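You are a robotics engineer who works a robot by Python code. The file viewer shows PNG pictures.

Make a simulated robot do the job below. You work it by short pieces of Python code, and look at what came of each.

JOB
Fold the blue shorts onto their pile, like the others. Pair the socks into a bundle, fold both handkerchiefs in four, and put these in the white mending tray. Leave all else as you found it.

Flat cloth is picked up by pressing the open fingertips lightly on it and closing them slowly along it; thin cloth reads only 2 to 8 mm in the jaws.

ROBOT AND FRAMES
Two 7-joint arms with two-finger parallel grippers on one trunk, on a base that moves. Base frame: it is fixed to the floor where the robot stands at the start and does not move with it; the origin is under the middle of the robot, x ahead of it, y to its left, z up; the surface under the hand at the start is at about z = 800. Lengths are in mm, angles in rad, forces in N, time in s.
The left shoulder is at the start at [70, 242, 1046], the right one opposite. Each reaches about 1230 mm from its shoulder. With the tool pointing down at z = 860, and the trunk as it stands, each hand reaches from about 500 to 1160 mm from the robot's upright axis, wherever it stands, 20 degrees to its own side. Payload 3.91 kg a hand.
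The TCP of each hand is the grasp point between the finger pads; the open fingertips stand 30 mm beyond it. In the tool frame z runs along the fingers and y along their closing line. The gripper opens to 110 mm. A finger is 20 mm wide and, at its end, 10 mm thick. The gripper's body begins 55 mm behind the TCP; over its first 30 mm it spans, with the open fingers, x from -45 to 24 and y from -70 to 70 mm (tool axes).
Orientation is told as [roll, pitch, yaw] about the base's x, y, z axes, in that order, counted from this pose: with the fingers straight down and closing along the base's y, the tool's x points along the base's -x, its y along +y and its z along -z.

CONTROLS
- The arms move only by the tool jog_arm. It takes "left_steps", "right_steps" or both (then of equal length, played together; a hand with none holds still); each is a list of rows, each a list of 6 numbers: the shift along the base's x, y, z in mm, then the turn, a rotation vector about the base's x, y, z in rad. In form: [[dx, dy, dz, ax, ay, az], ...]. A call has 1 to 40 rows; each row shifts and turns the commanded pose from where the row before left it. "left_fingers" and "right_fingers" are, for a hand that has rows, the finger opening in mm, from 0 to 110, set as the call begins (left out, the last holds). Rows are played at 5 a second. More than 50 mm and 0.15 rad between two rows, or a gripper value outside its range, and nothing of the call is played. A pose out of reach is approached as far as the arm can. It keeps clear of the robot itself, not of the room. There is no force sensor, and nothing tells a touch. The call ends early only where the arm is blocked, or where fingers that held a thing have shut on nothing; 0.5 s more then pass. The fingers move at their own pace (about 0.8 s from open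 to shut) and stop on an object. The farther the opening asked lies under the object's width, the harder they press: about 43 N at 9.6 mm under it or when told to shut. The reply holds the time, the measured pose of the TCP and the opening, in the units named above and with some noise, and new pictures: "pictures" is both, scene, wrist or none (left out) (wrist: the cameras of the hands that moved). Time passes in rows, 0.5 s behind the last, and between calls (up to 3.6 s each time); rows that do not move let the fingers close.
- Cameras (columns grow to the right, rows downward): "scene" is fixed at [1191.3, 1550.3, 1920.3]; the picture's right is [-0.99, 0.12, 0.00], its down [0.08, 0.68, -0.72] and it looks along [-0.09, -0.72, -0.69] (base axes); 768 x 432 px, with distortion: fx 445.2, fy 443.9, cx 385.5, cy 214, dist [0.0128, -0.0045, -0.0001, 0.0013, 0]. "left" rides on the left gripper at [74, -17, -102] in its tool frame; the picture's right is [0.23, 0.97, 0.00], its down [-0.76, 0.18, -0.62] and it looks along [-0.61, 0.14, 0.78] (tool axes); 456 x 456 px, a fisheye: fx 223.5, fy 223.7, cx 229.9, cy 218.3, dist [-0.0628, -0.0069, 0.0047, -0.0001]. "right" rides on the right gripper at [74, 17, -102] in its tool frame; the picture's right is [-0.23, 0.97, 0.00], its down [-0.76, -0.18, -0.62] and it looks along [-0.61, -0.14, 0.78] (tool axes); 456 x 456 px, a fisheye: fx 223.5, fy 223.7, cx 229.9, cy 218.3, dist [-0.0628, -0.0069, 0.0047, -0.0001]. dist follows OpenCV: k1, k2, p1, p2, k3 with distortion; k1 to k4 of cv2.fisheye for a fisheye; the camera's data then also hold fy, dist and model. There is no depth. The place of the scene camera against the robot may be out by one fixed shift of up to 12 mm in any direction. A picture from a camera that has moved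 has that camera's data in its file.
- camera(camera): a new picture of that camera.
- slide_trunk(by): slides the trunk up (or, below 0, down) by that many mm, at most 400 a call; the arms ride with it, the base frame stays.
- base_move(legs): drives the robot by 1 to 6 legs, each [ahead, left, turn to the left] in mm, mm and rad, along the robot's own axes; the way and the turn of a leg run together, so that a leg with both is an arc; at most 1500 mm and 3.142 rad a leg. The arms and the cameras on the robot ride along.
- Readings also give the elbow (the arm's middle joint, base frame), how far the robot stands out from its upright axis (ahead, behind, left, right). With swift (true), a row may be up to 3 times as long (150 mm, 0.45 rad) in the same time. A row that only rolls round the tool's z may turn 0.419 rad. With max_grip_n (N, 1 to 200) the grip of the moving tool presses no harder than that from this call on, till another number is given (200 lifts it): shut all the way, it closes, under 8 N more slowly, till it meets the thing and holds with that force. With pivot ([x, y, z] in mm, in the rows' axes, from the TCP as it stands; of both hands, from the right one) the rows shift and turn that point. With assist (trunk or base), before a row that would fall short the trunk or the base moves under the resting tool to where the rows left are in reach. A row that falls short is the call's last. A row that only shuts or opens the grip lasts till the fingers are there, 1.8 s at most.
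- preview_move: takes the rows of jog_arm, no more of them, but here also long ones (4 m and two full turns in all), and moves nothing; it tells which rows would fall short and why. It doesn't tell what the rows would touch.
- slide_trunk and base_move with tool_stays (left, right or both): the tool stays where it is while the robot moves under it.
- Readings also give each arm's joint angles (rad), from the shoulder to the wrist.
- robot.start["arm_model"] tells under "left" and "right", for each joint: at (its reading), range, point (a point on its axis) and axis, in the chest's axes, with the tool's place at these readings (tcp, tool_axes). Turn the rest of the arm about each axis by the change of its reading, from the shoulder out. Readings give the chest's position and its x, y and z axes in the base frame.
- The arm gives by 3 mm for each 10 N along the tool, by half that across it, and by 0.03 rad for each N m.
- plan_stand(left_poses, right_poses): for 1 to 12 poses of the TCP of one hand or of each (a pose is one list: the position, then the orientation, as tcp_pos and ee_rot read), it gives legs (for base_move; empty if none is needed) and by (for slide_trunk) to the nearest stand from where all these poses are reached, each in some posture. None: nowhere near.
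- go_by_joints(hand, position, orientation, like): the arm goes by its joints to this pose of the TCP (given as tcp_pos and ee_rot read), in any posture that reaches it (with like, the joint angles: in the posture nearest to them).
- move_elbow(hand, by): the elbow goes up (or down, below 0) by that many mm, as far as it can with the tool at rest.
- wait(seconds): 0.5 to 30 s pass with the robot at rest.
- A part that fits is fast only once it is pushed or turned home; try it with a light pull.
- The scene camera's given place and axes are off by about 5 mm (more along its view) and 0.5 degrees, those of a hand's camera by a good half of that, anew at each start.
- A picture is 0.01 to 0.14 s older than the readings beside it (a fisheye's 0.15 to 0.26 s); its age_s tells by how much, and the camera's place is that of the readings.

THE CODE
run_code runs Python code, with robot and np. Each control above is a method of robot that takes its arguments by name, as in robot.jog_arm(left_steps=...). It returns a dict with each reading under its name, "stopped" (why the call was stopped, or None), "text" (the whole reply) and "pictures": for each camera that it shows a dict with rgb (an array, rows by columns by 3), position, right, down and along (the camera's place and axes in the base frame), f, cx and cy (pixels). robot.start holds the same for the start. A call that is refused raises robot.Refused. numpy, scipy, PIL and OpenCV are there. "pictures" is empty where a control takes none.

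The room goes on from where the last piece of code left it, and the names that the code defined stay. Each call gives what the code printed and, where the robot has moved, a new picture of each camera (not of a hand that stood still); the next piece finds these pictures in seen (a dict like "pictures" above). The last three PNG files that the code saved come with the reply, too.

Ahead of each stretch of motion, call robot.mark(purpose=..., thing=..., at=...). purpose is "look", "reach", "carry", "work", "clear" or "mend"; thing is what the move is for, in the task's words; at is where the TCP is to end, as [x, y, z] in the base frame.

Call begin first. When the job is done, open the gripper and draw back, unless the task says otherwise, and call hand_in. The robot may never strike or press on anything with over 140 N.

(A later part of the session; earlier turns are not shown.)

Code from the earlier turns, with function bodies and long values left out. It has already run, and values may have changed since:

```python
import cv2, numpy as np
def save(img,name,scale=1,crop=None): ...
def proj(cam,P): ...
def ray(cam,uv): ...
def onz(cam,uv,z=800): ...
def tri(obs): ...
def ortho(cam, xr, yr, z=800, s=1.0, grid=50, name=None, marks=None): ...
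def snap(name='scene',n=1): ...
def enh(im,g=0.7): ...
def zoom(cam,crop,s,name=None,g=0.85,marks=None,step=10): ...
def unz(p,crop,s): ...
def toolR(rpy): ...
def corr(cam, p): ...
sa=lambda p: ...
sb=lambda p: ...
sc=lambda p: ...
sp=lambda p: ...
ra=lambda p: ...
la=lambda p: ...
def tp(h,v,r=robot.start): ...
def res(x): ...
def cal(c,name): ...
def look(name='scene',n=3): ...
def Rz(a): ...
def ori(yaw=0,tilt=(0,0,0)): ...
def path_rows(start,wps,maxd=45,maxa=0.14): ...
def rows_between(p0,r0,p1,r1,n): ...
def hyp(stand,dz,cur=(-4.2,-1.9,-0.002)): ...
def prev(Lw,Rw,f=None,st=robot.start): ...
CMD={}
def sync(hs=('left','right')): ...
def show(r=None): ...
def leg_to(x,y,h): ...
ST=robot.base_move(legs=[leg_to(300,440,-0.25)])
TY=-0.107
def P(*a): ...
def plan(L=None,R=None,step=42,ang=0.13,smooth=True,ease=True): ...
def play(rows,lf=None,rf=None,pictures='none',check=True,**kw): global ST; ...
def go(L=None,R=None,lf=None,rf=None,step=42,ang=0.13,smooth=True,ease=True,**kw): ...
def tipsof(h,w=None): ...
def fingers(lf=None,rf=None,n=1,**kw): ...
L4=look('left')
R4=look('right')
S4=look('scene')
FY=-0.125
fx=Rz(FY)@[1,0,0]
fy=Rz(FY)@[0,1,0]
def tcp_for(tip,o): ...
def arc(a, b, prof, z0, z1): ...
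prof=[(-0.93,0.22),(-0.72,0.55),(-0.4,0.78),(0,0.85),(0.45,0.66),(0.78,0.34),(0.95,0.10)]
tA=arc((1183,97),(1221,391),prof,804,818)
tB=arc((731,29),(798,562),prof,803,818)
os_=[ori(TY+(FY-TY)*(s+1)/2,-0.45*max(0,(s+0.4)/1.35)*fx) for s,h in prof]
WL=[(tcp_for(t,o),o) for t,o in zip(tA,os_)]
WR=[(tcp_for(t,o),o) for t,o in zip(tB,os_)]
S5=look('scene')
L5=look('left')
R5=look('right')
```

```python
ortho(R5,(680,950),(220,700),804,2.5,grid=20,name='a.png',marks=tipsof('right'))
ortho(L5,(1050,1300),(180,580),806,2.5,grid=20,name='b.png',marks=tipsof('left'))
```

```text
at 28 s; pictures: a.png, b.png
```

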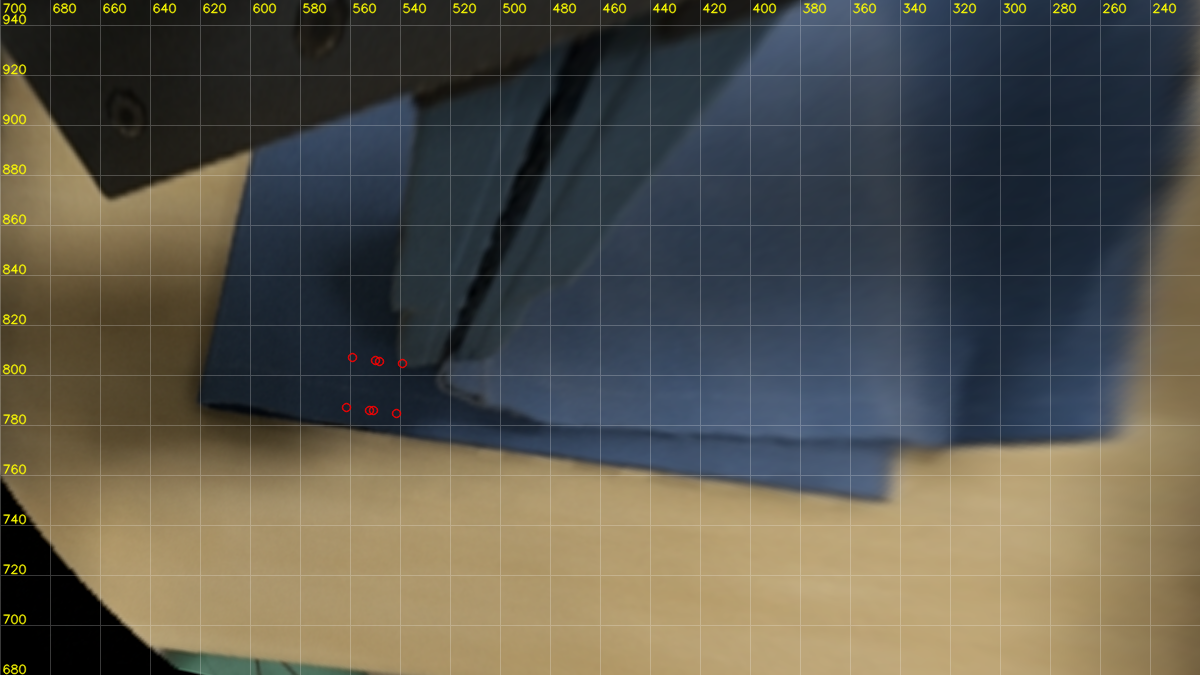

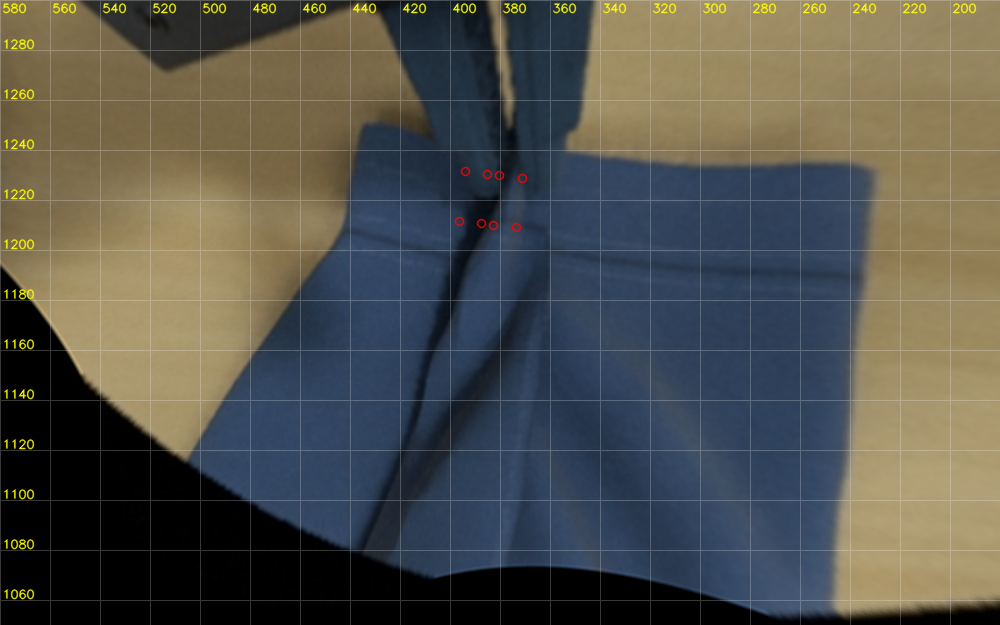

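```python
oE=ori(FY,-0.45*fx)
go(L=[(tcp_for((1222,392,818),oE),oE)],R=[(tcp_for((796,568,818),oE),oE)],step=15)
show()
S5=look('scene');L5=look('left');R6=look('right')
ortho(S5,(650,1350),(100,750),804,1.5,name='a.png')
ortho(R6,(680,950),(220,700),804,2.5,grid=20,name='b.png',marks=tipsof('right'))
zoom(R6,(60,0,400,300),3,'c.png',g=0.6,step=20)
```

```text
left [1224.2, 405.3, 844.7] [-0.447, 0.007, -0.12] w 5.4 cmd [1223.6  404.9  845. ] q [ 1.31  0.74 -1.5   1.46  1.7  -1.12  0.77] elb [919.0, 876.0, 1094.9]
right [798.0, 582.5, 845.1] [-0.45, 0.002, -0.119] w 2.0 cmd [797.6 580.9 845. ] q [ 1.57 -0.22 -1.92  1.8  -1.52  1.66 -1.27] elb [854.0, 194.0, 1191.0]
t 29.1 base [311.0, 436.4, -0.257] chest [320.1, 439.0, 1200.4]
at 29 s; pictures: scene, right, left, a.png, b.png, c.png
```

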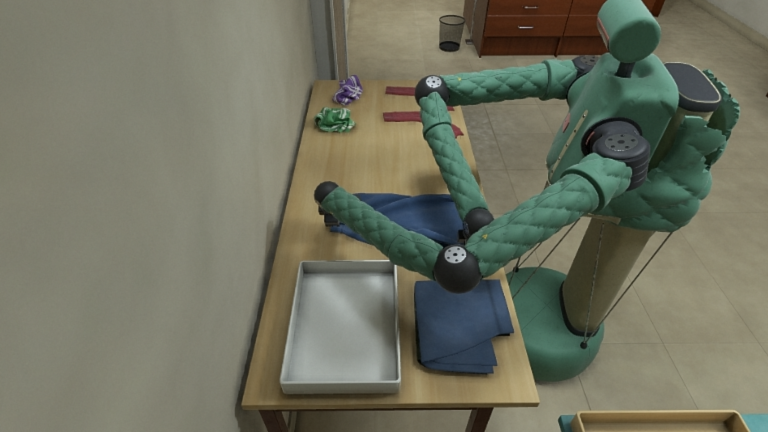

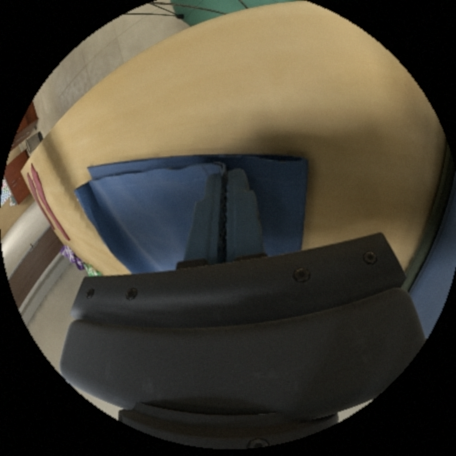

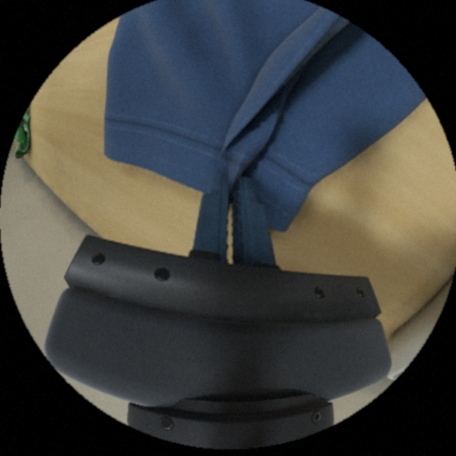

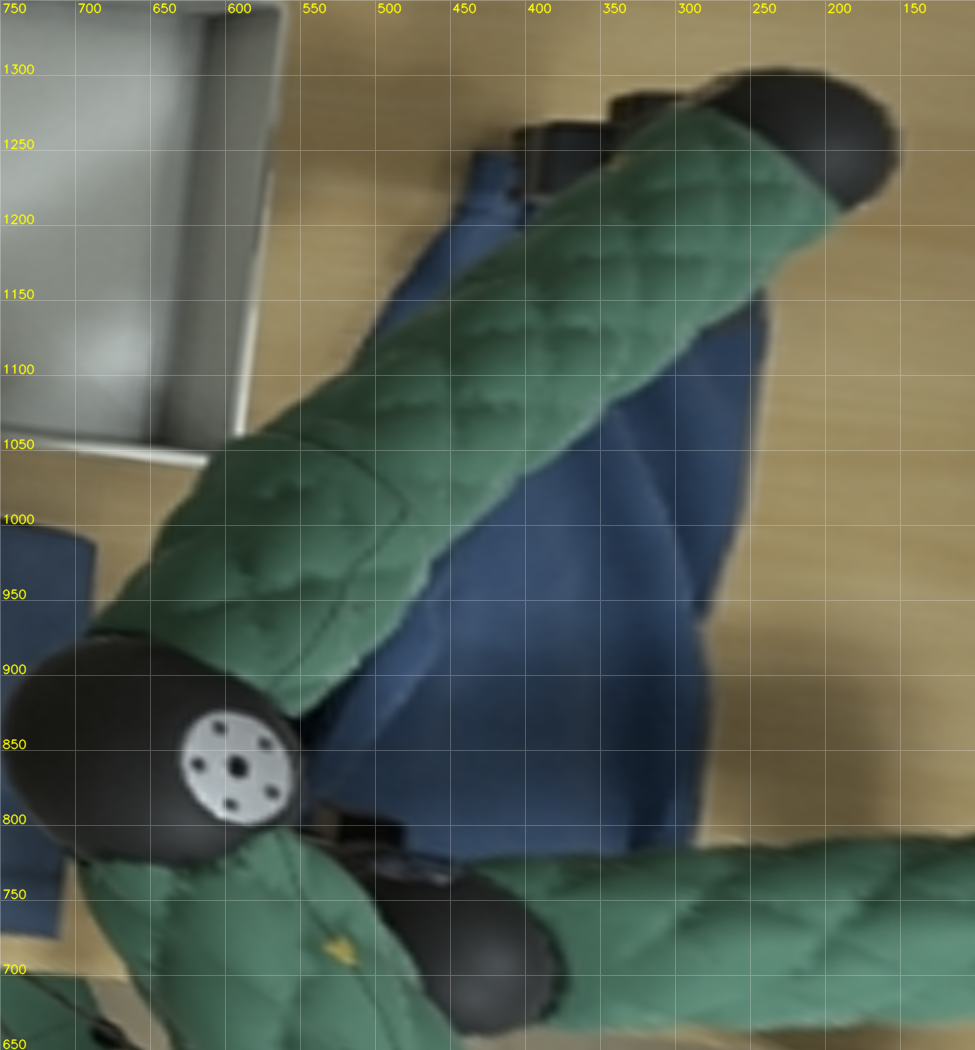

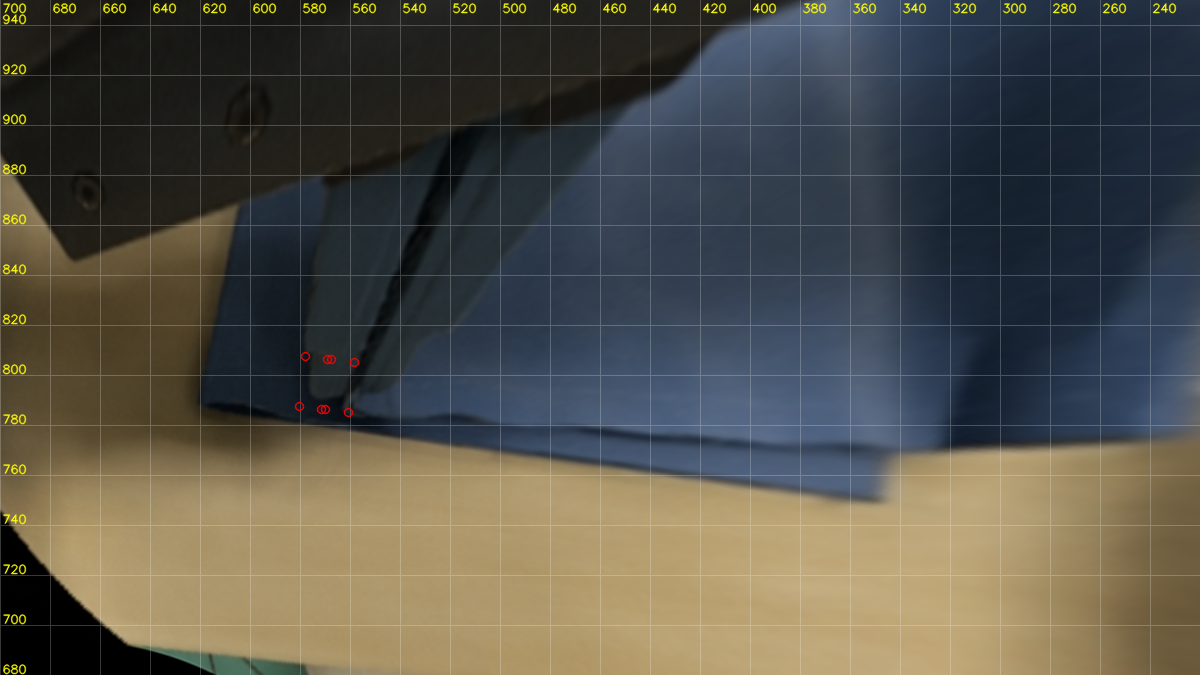

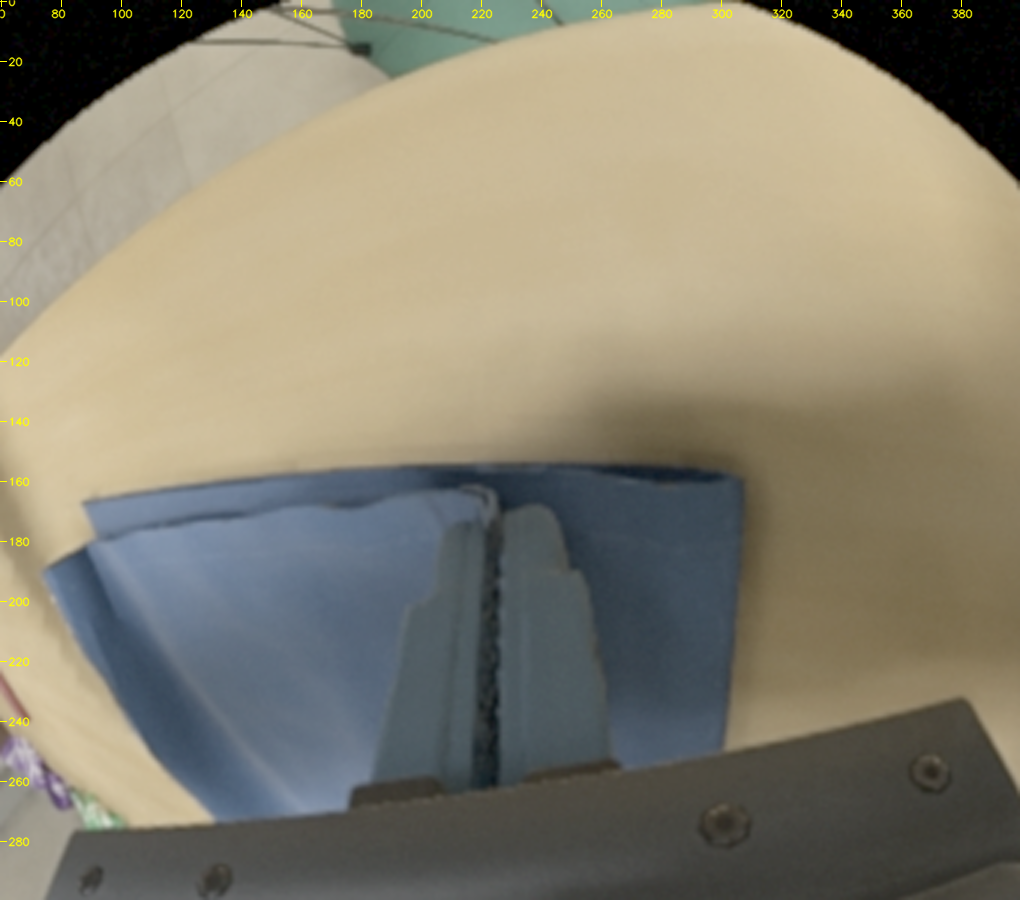

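```python
go(L=[(CMD['left'][0]+3*fy,oE)],R=[(CMD['right'][0]+15*fy,oE)],step=10)
robot.mark(purpose='clear',thing='blue shorts',at=(CMD['left'][0]+60*fy+[0,0,70]).tolist())
go(L=[(CMD['left'][0]+8*fy+[0,0,4],oE)],R=[(CMD['right'][0]+8*fy+[0,0,4],oE)],lf=30,rf=30,step=4,ease=False)
oF=ori(FY,-0.3*fx)
go(L=[(CMD['left'][0]+35*fy+[0,0,15],oE),(CMD['left'][0]+50*fy+[0,0,70],oF)],R=[(CMD['right'][0]+30*fy+[0,0,15],oE),(CMD['right'][0]+35*fy+[0,0,70],oF)],step=22)
show()
S5=look('scene');L5=look('left');R6=look('right')
ortho(S5,(650,1350),(100,750),804,1.5,name='a.png')
ortho(R6,(680,1000),(220,700),804,2.5,grid=20,name='b.png',marks=tipsof('right'))
ortho(L5,(1000,1300),(180,620),806,2.5,grid=20,name='c.png',marks=tipsof('left'))
```

```text
left [1232.2, 464.8, 918.2] [-0.302, 0.002, -0.119] w 30.3 cmd [1231.2  465.5  919. ] q [ 1.42  0.81 -1.52  1.52  1.67 -1.28  0.81] elb [912.0, 907.0, 1144.0]
right [804.1, 638.5, 919.2] [-0.302, -0.002, -0.117] w 30.3 cmd [804.9 638.5 919. ] q [ 1.61 -0.23 -1.78  1.79 -1.5   1.64 -1.27] elb [853.0, 207.0, 1216.0]
t 34.3 base [311.0, 436.4, -0.257] chest [320.0, 439.4, 1200.7]
at 34 s; pictures: scene, right, left, a.png, b.png, c.png
```

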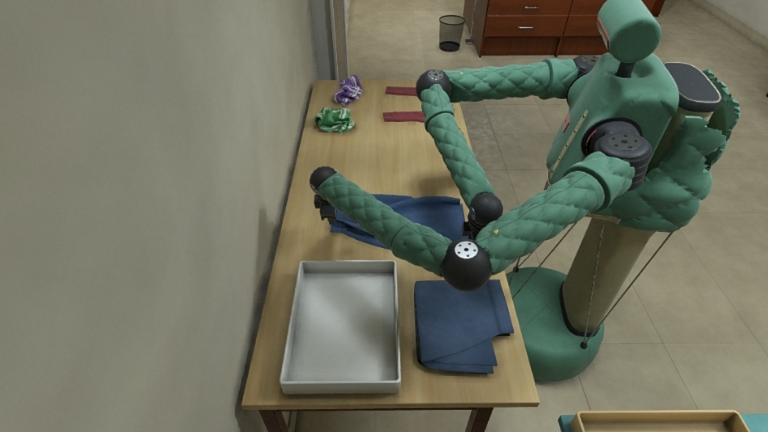

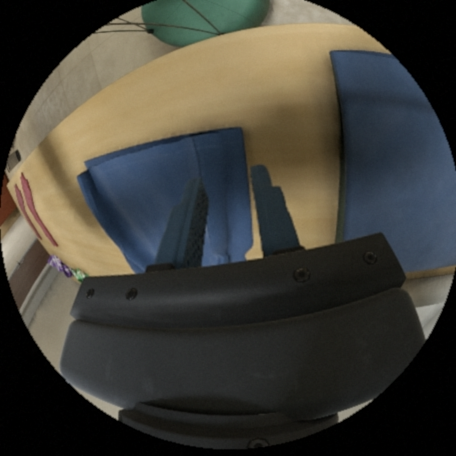

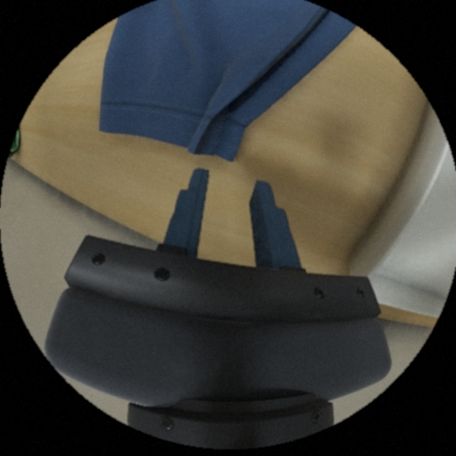

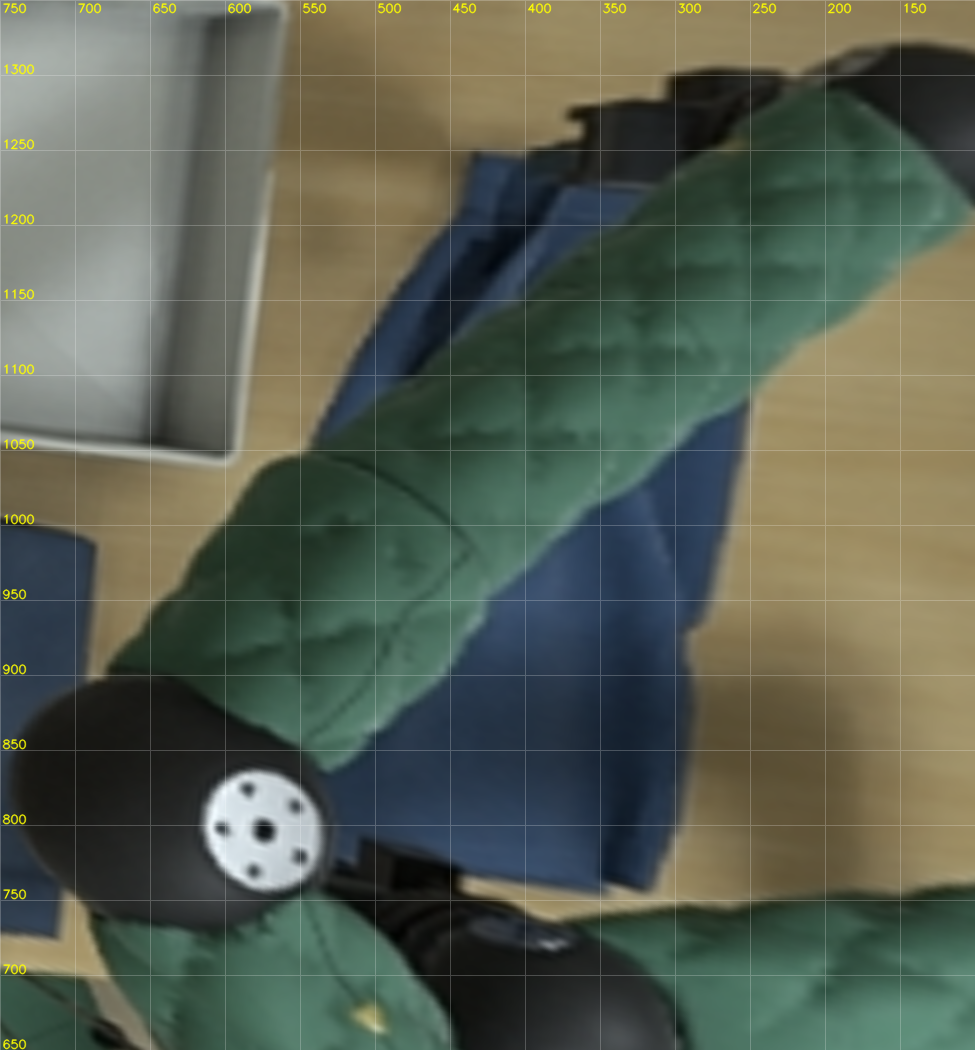

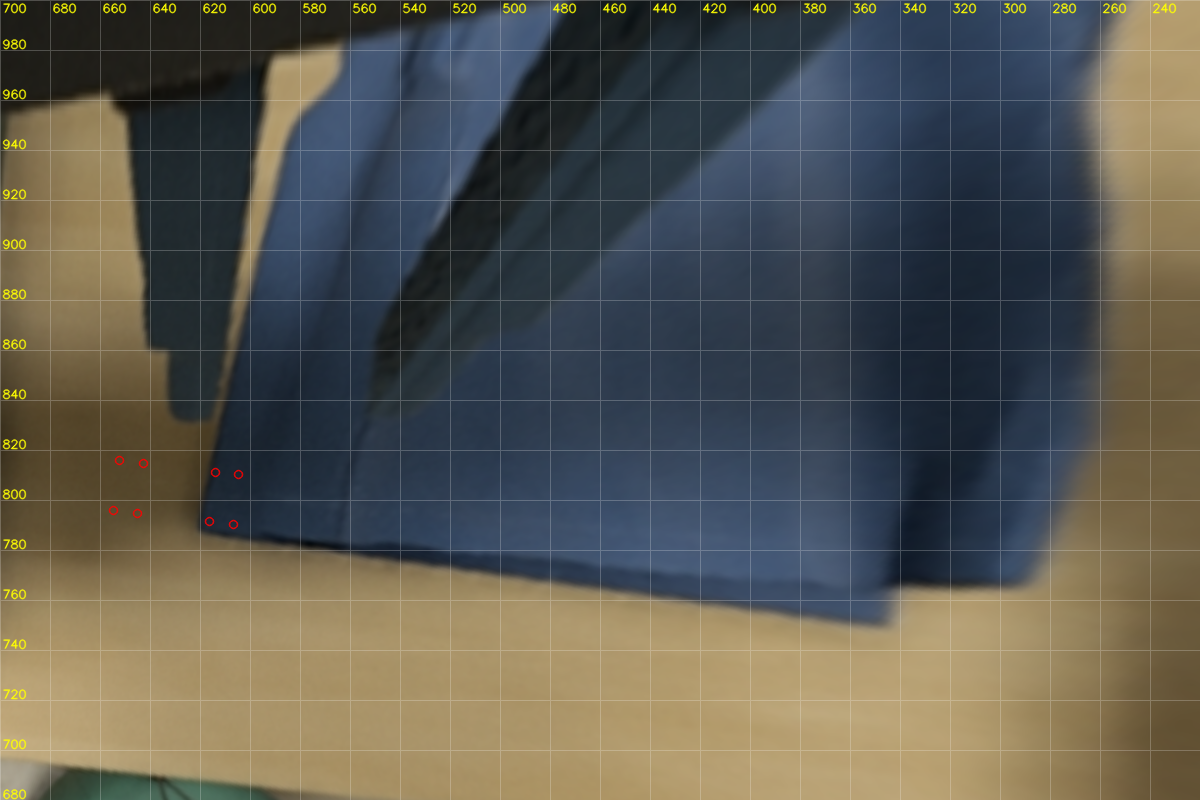

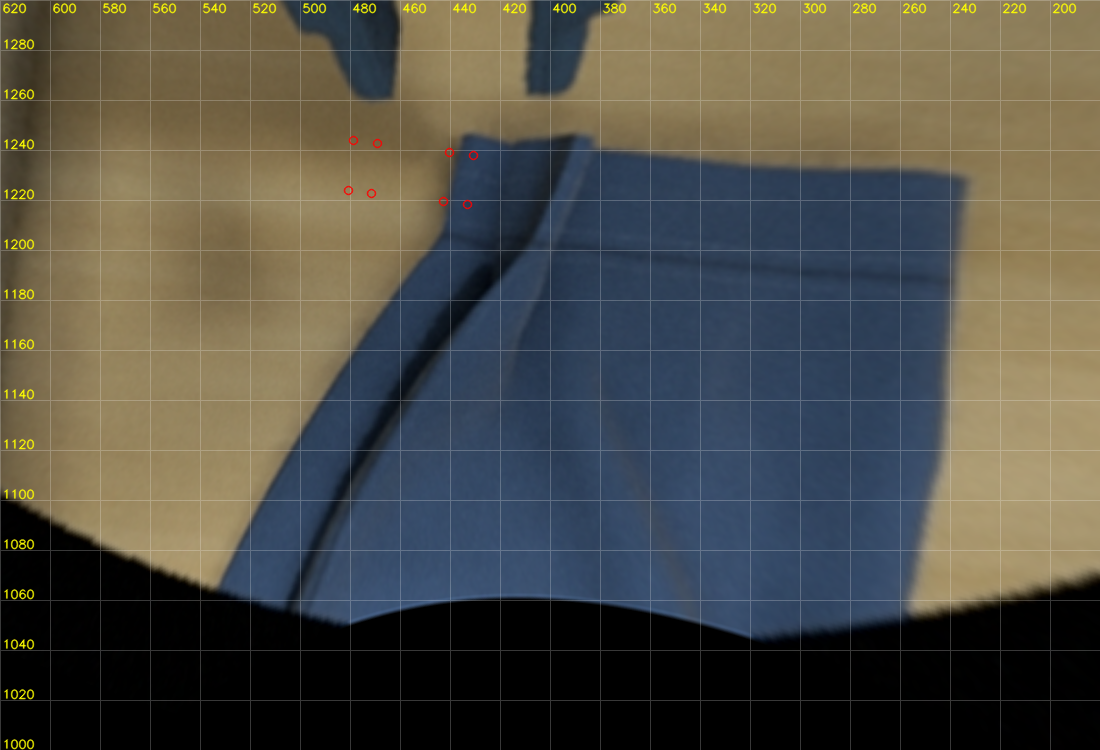

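```python
L5=look('left',6);R6=look('right',6)
def stretch(im,lo=0.5,hi=99.5,mask=None):
    g=im.astype(float);v=g.mean(2) if mask is None else g.mean(2)[mask]
    a,b=np.percentile(v,[lo,hi]);return np.clip((g-a*0.8)/(b-a*0.8)*255,0,255).astype(np.uint8)
def zb(cam,crop,s,name,gain=2.2,marks=None):
    c=dict(cam);c['rgb']=np.clip(cam['rgb'].astype(float)*gain,0,255).astype(np.uint8);return zoom(c,crop,s,name,g=1,step=20,marks=marks)
zb(L5,(90,0,370,180),4,'a.png');zb(R6,(70,100,290,290),5,'b.png');zb(S5,(320,180,480,260),7,'c.png',1.8)
```

```text
at 34 s; pictures: a.png, b.png, c.png
```

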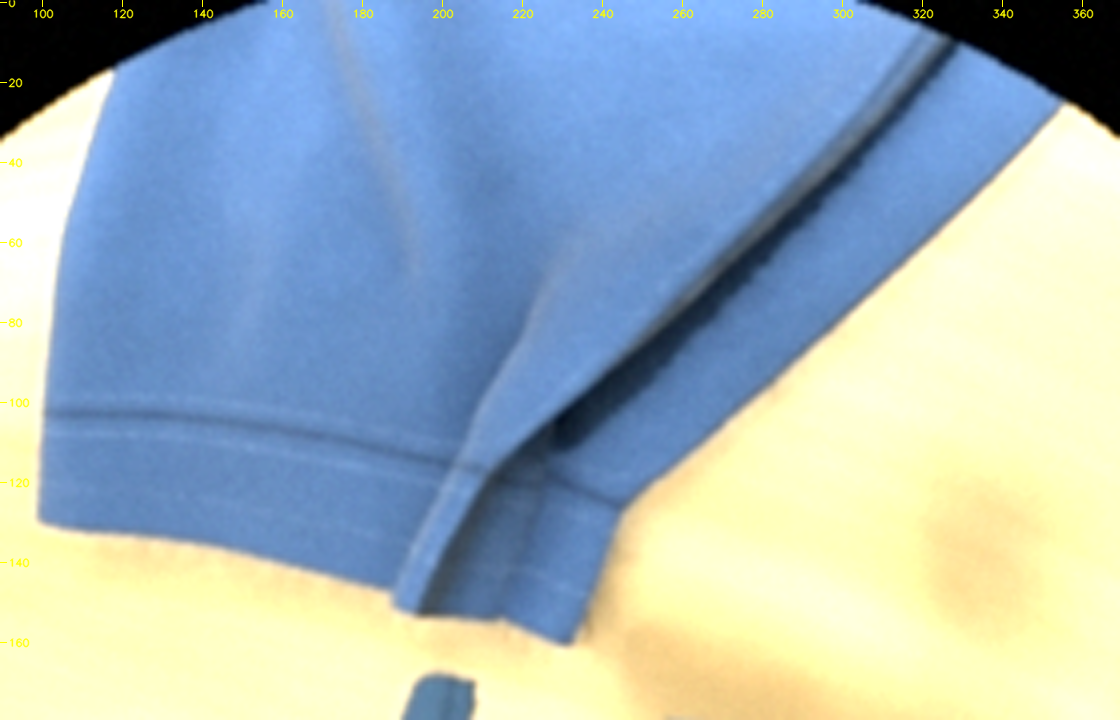

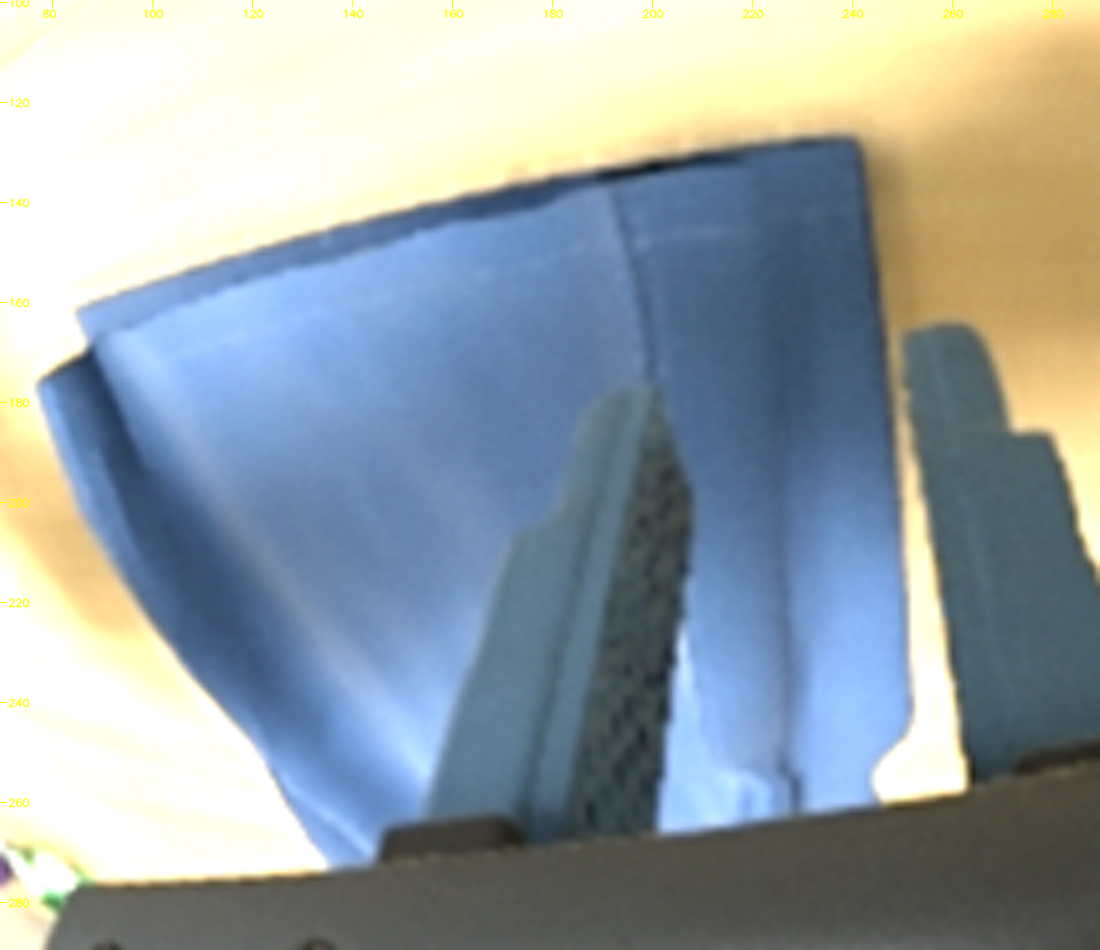

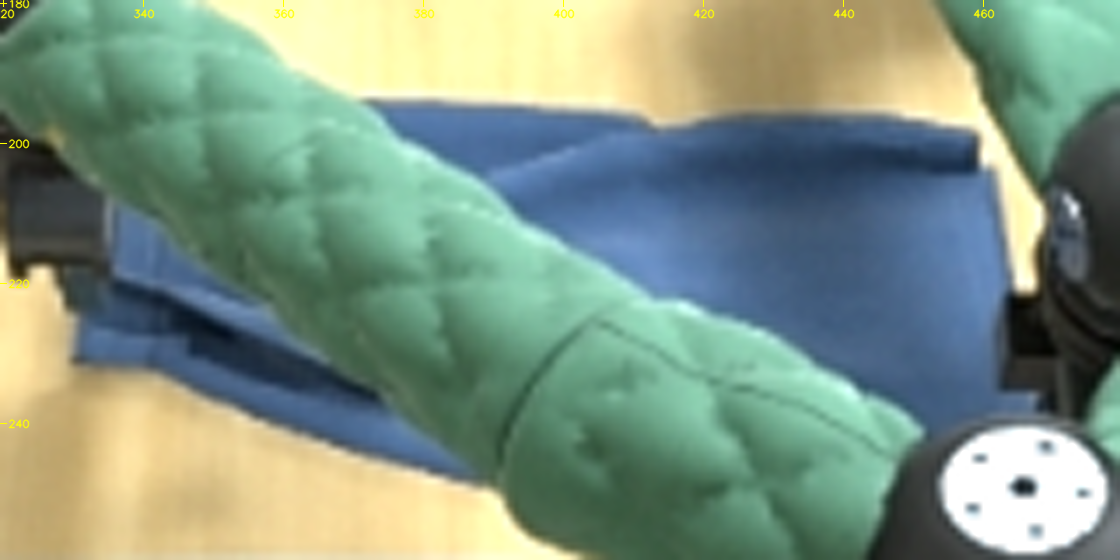

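```python
oL=ori(-np.pi/2-0.5);oR=ori(-np.pi/2-0.25)
dL=Rz(-0.5)@[0,1,0];dR=Rz(-0.25)@[0,1,0]
sL=P(1170,412,839.5)-28*dL; sR=P(862,541,837.5)-28*dR
print(sL,sR)
robot.mark(purpose='mend',thing='blue shorts',at=(sL+95*dL).tolist())
go(L=[(sL+[8,12,60],oL),(sL+[0,0,25],oL)],R=[(sR+[-8,15,60],oR),(sR+[0,0,25],oR)],lf=100,rf=100)
show()
L7=look('left');R7=look('right')
ortho(L7,(1020,1300),(220,600),810,2.5,grid=20,name='a.png',marks=tipsof('left'))
ortho(R7,(720,1020),(280,680),810,2.5,grid=20,name='b.png',marks=tipsof('right'))
```

```text
[1156.576  387.428  839.5  ] [855.073 513.87  837.5  ]
left [1156.5, 386.9, 863.7] [0.002, 0.0, -2.066] w 100.3 cmd [1156.6  387.4  864.5] q [ 1.43  0.68 -1.63  1.63  1.44 -1.42 -0.84] elb [942.0, 839.0, 1139.0]
right [855.2, 513.8, 862.5] [-0.003, 0.0, -1.819] w 100.3 cmd [855.1 513.9 862.5] q [ 1.55  0.1  -1.83  1.96 -1.7   1.34  0.3 ] elb [831.0, 28.0, 1180.0]
t 38.4 base [311.0, 436.4, -0.257] chest [320.5, 436.5, 1201.1]
at 38 s; pictures: scene, right, left, a.png, b.png
```

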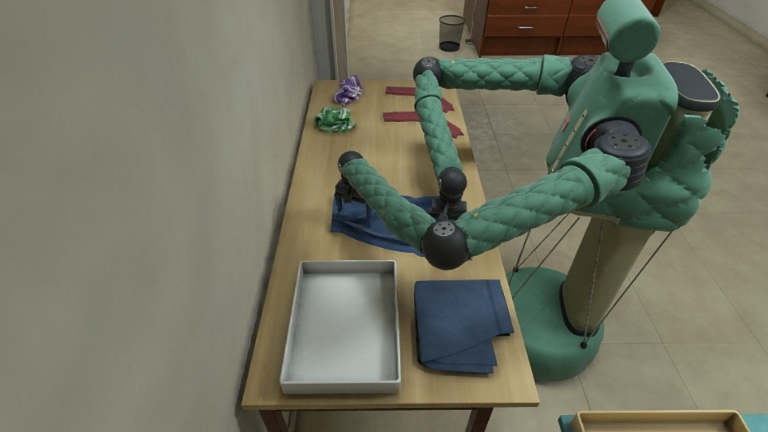

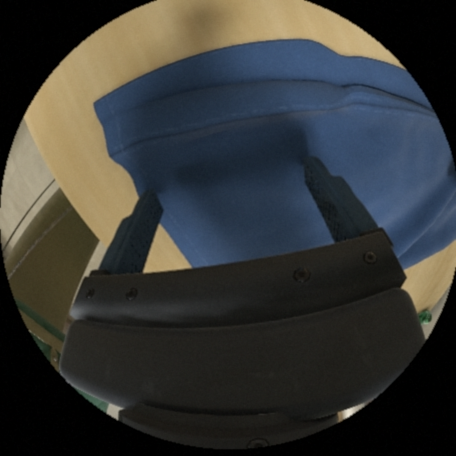

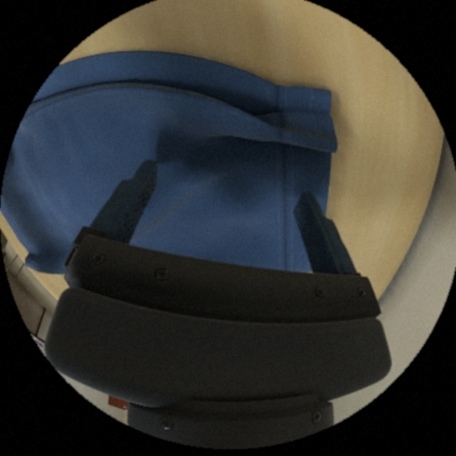

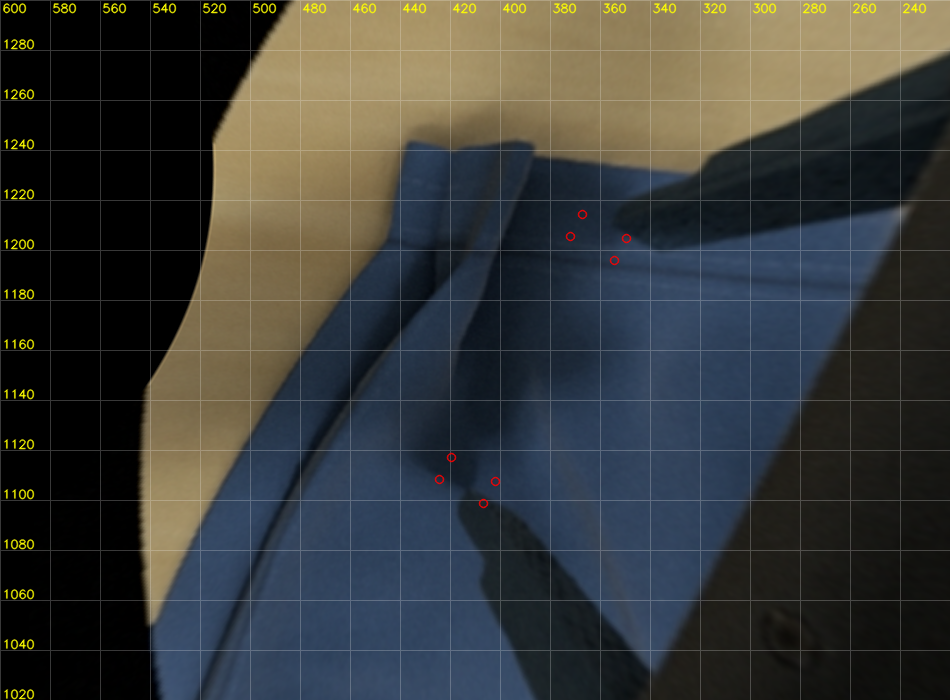

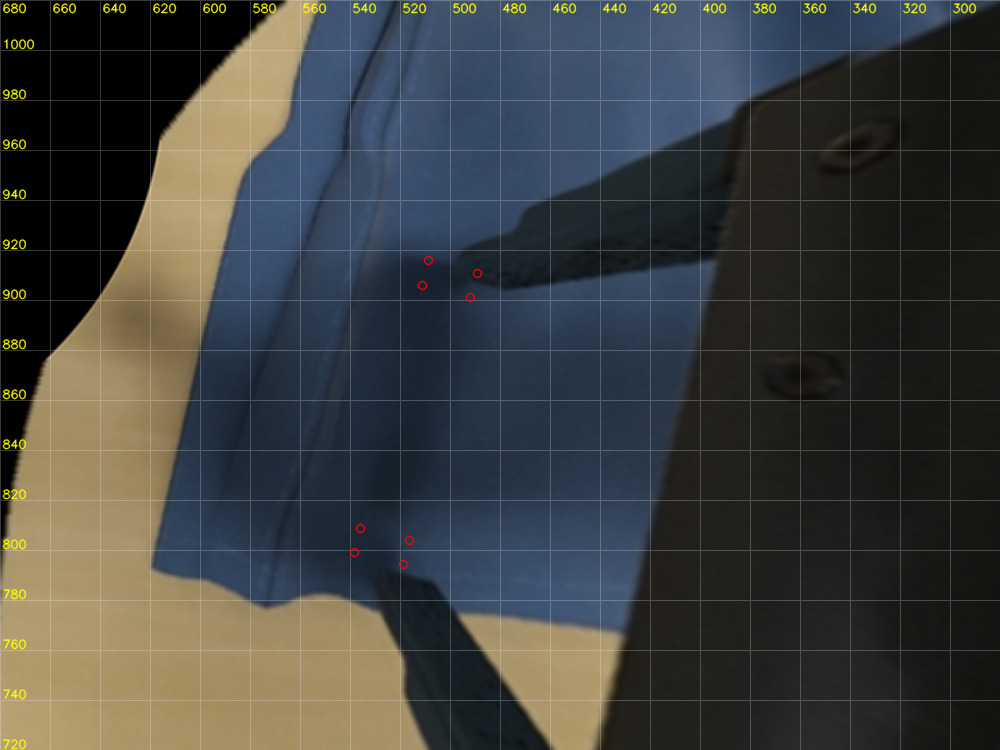

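```python
dL=P(0.22,0.975,0)
go(L=[(sL,oL),(sL+20*dL,oL),(sL+85*dL,oL),(sL+100*dL+[0,0,45],oL)],R=[(sR,oR),(sR+20*dR,oR),(sR+85*dR,oR),(sR+98*dR+[0,0,45],oR)],step=14)
show()
L7=look('left');R7=look('right');S7=look('scene')
ortho(L7,(1000,1300),(220,600),810,2.5,grid=20,name='a.png',marks=tipsof('left'))
ortho(R7,(720,1020),(280,680),810,2.5,grid=20,name='b.png',marks=tipsof('right'))
zb(S7,(320,180,480,270),7,'c.png',1.8)
```

```text
left [1178.5, 484.4, 884.3] [0.002, 0.0, -2.066] w 100.3 cmd [1178.6  484.9  884.5] q [ 1.45  0.82 -1.62  1.66  1.46 -1.44 -0.96] elb [912.0, 909.0, 1153.1]
right [878.8, 608.0, 882.9] [-0.002, 0.0, -1.817] w 100.3 cmd [879.3 608.8 882.5] q [ 1.54 -0.07 -1.78  1.79 -1.66  1.38  0.29] elb [849.0, 116.0, 1178.0]
t 41.4 base [311.0, 436.4, -0.257] chest [319.9, 438.4, 1201.4]
at 41 s; pictures: scene, right, left, a.png, b.png, c.png
```

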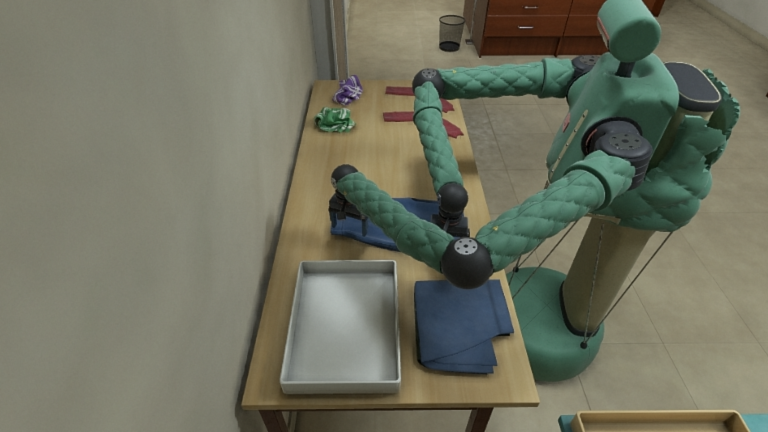

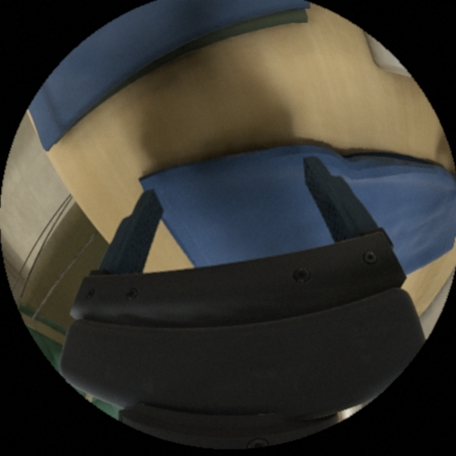

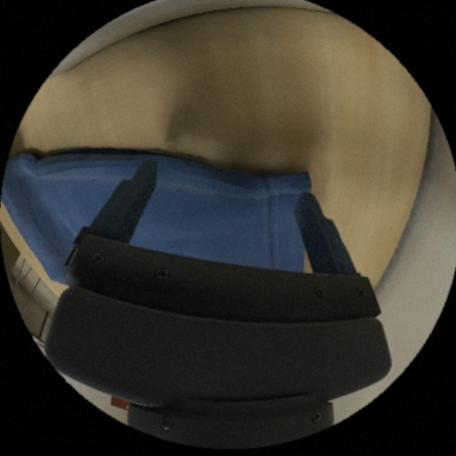

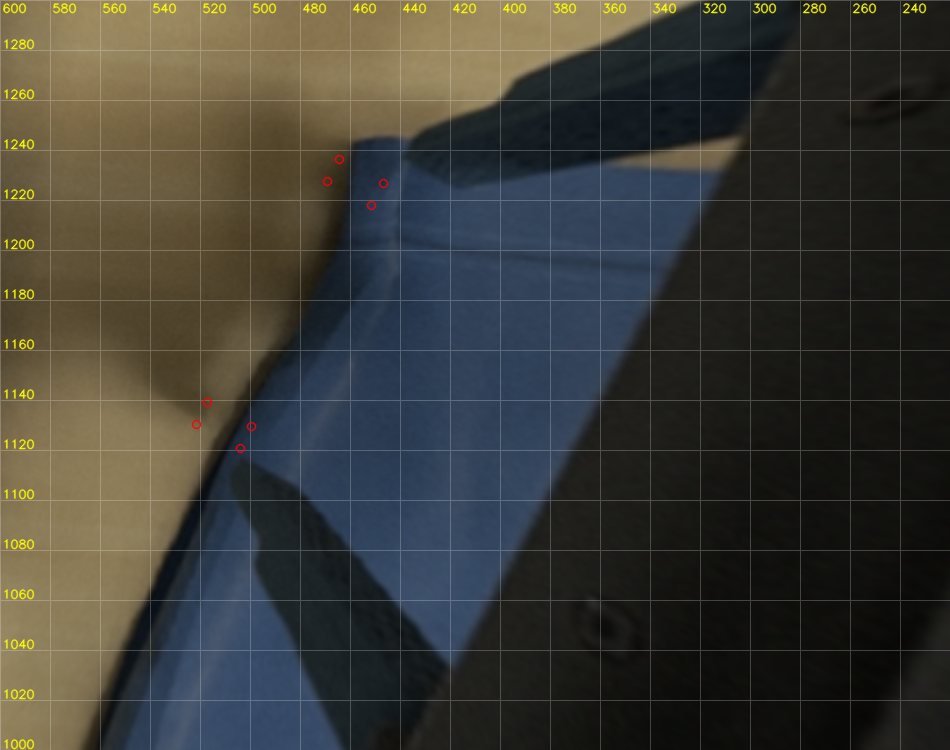

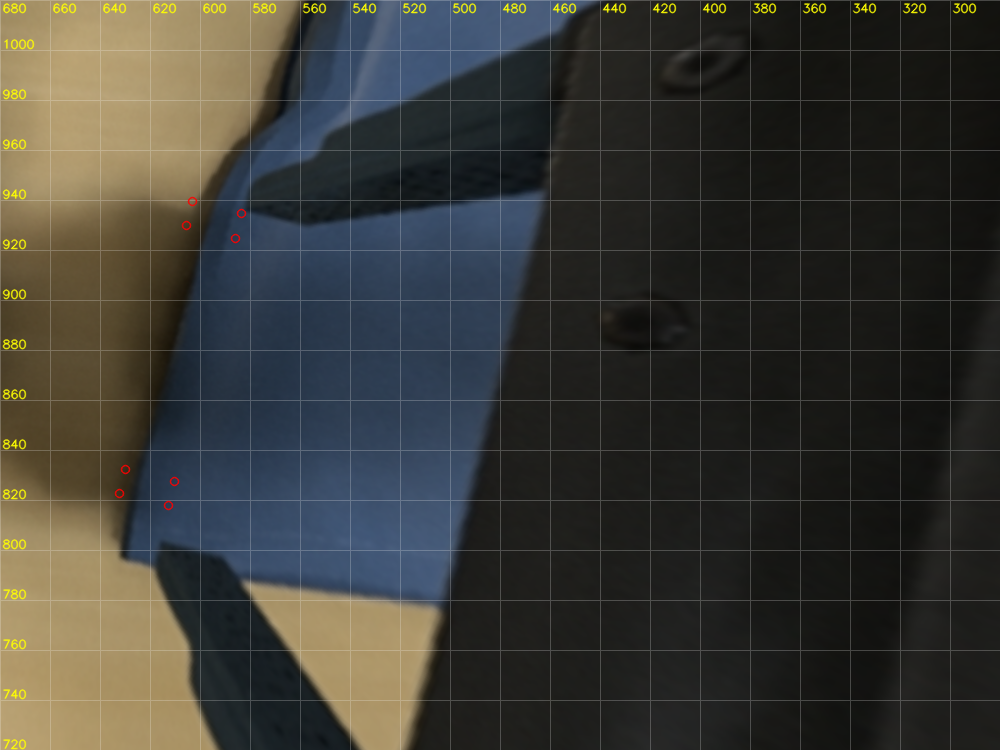

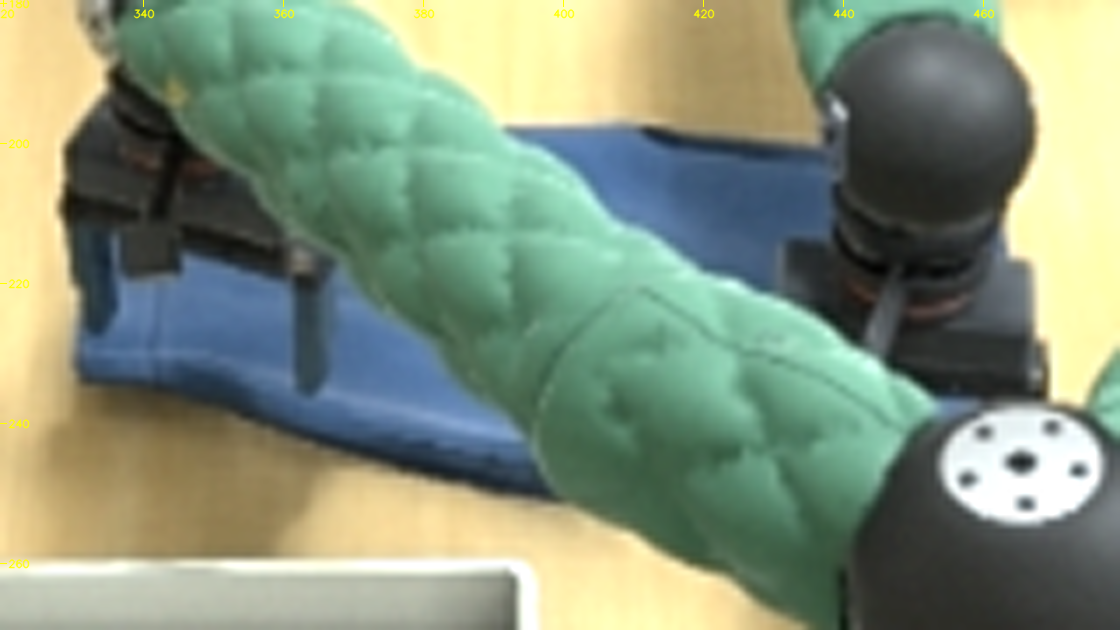

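```python
o9=ori(-np.pi/2+FY)
gW=P(1235,352,0)-38*fx
robot.mark(purpose='reach',thing='blue shorts',at=[gW[0],gW[1],836])
go(L=[(P(1190,420,900),o9),(gW+[0,0,880],o9)],R=[(P(890,400,950),o9),(P(900,130,950),o9)],lf=64,rf=70)
show()
L7=look('left');S7=look('scene')
ortho(L7,(1020,1300),(180,560),807,2.5,grid=20,name='a.png',marks=tipsof('left'))
ortho(S7,(650,1350),(100,750),806,1.5,name='b.png')
```

```text
left [1197.3, 357.3, 879.2] [0.0, 0.002, -1.691] w 64.3 cmd [1197.3  356.7  880. ] q [ 1.45  0.6  -1.62  1.49  1.48 -1.44 -0.53] elb [956.0, 800.0, 1146.0]
right [899.7, 130.0, 950.0] [0.0, 0.002, -1.688] w 70.4 cmd [900. 130. 950.] q [ 1.67  0.8  -1.8   2.1  -1.6   1.39 -0.42] elb [605.0, -271.0, 1234.0]
t 45.1 base [310.9, 436.4, -0.257] chest [318.9, 433.0, 1201.0]
at 45 s; pictures: scene, right, left, a.png, b.png
```

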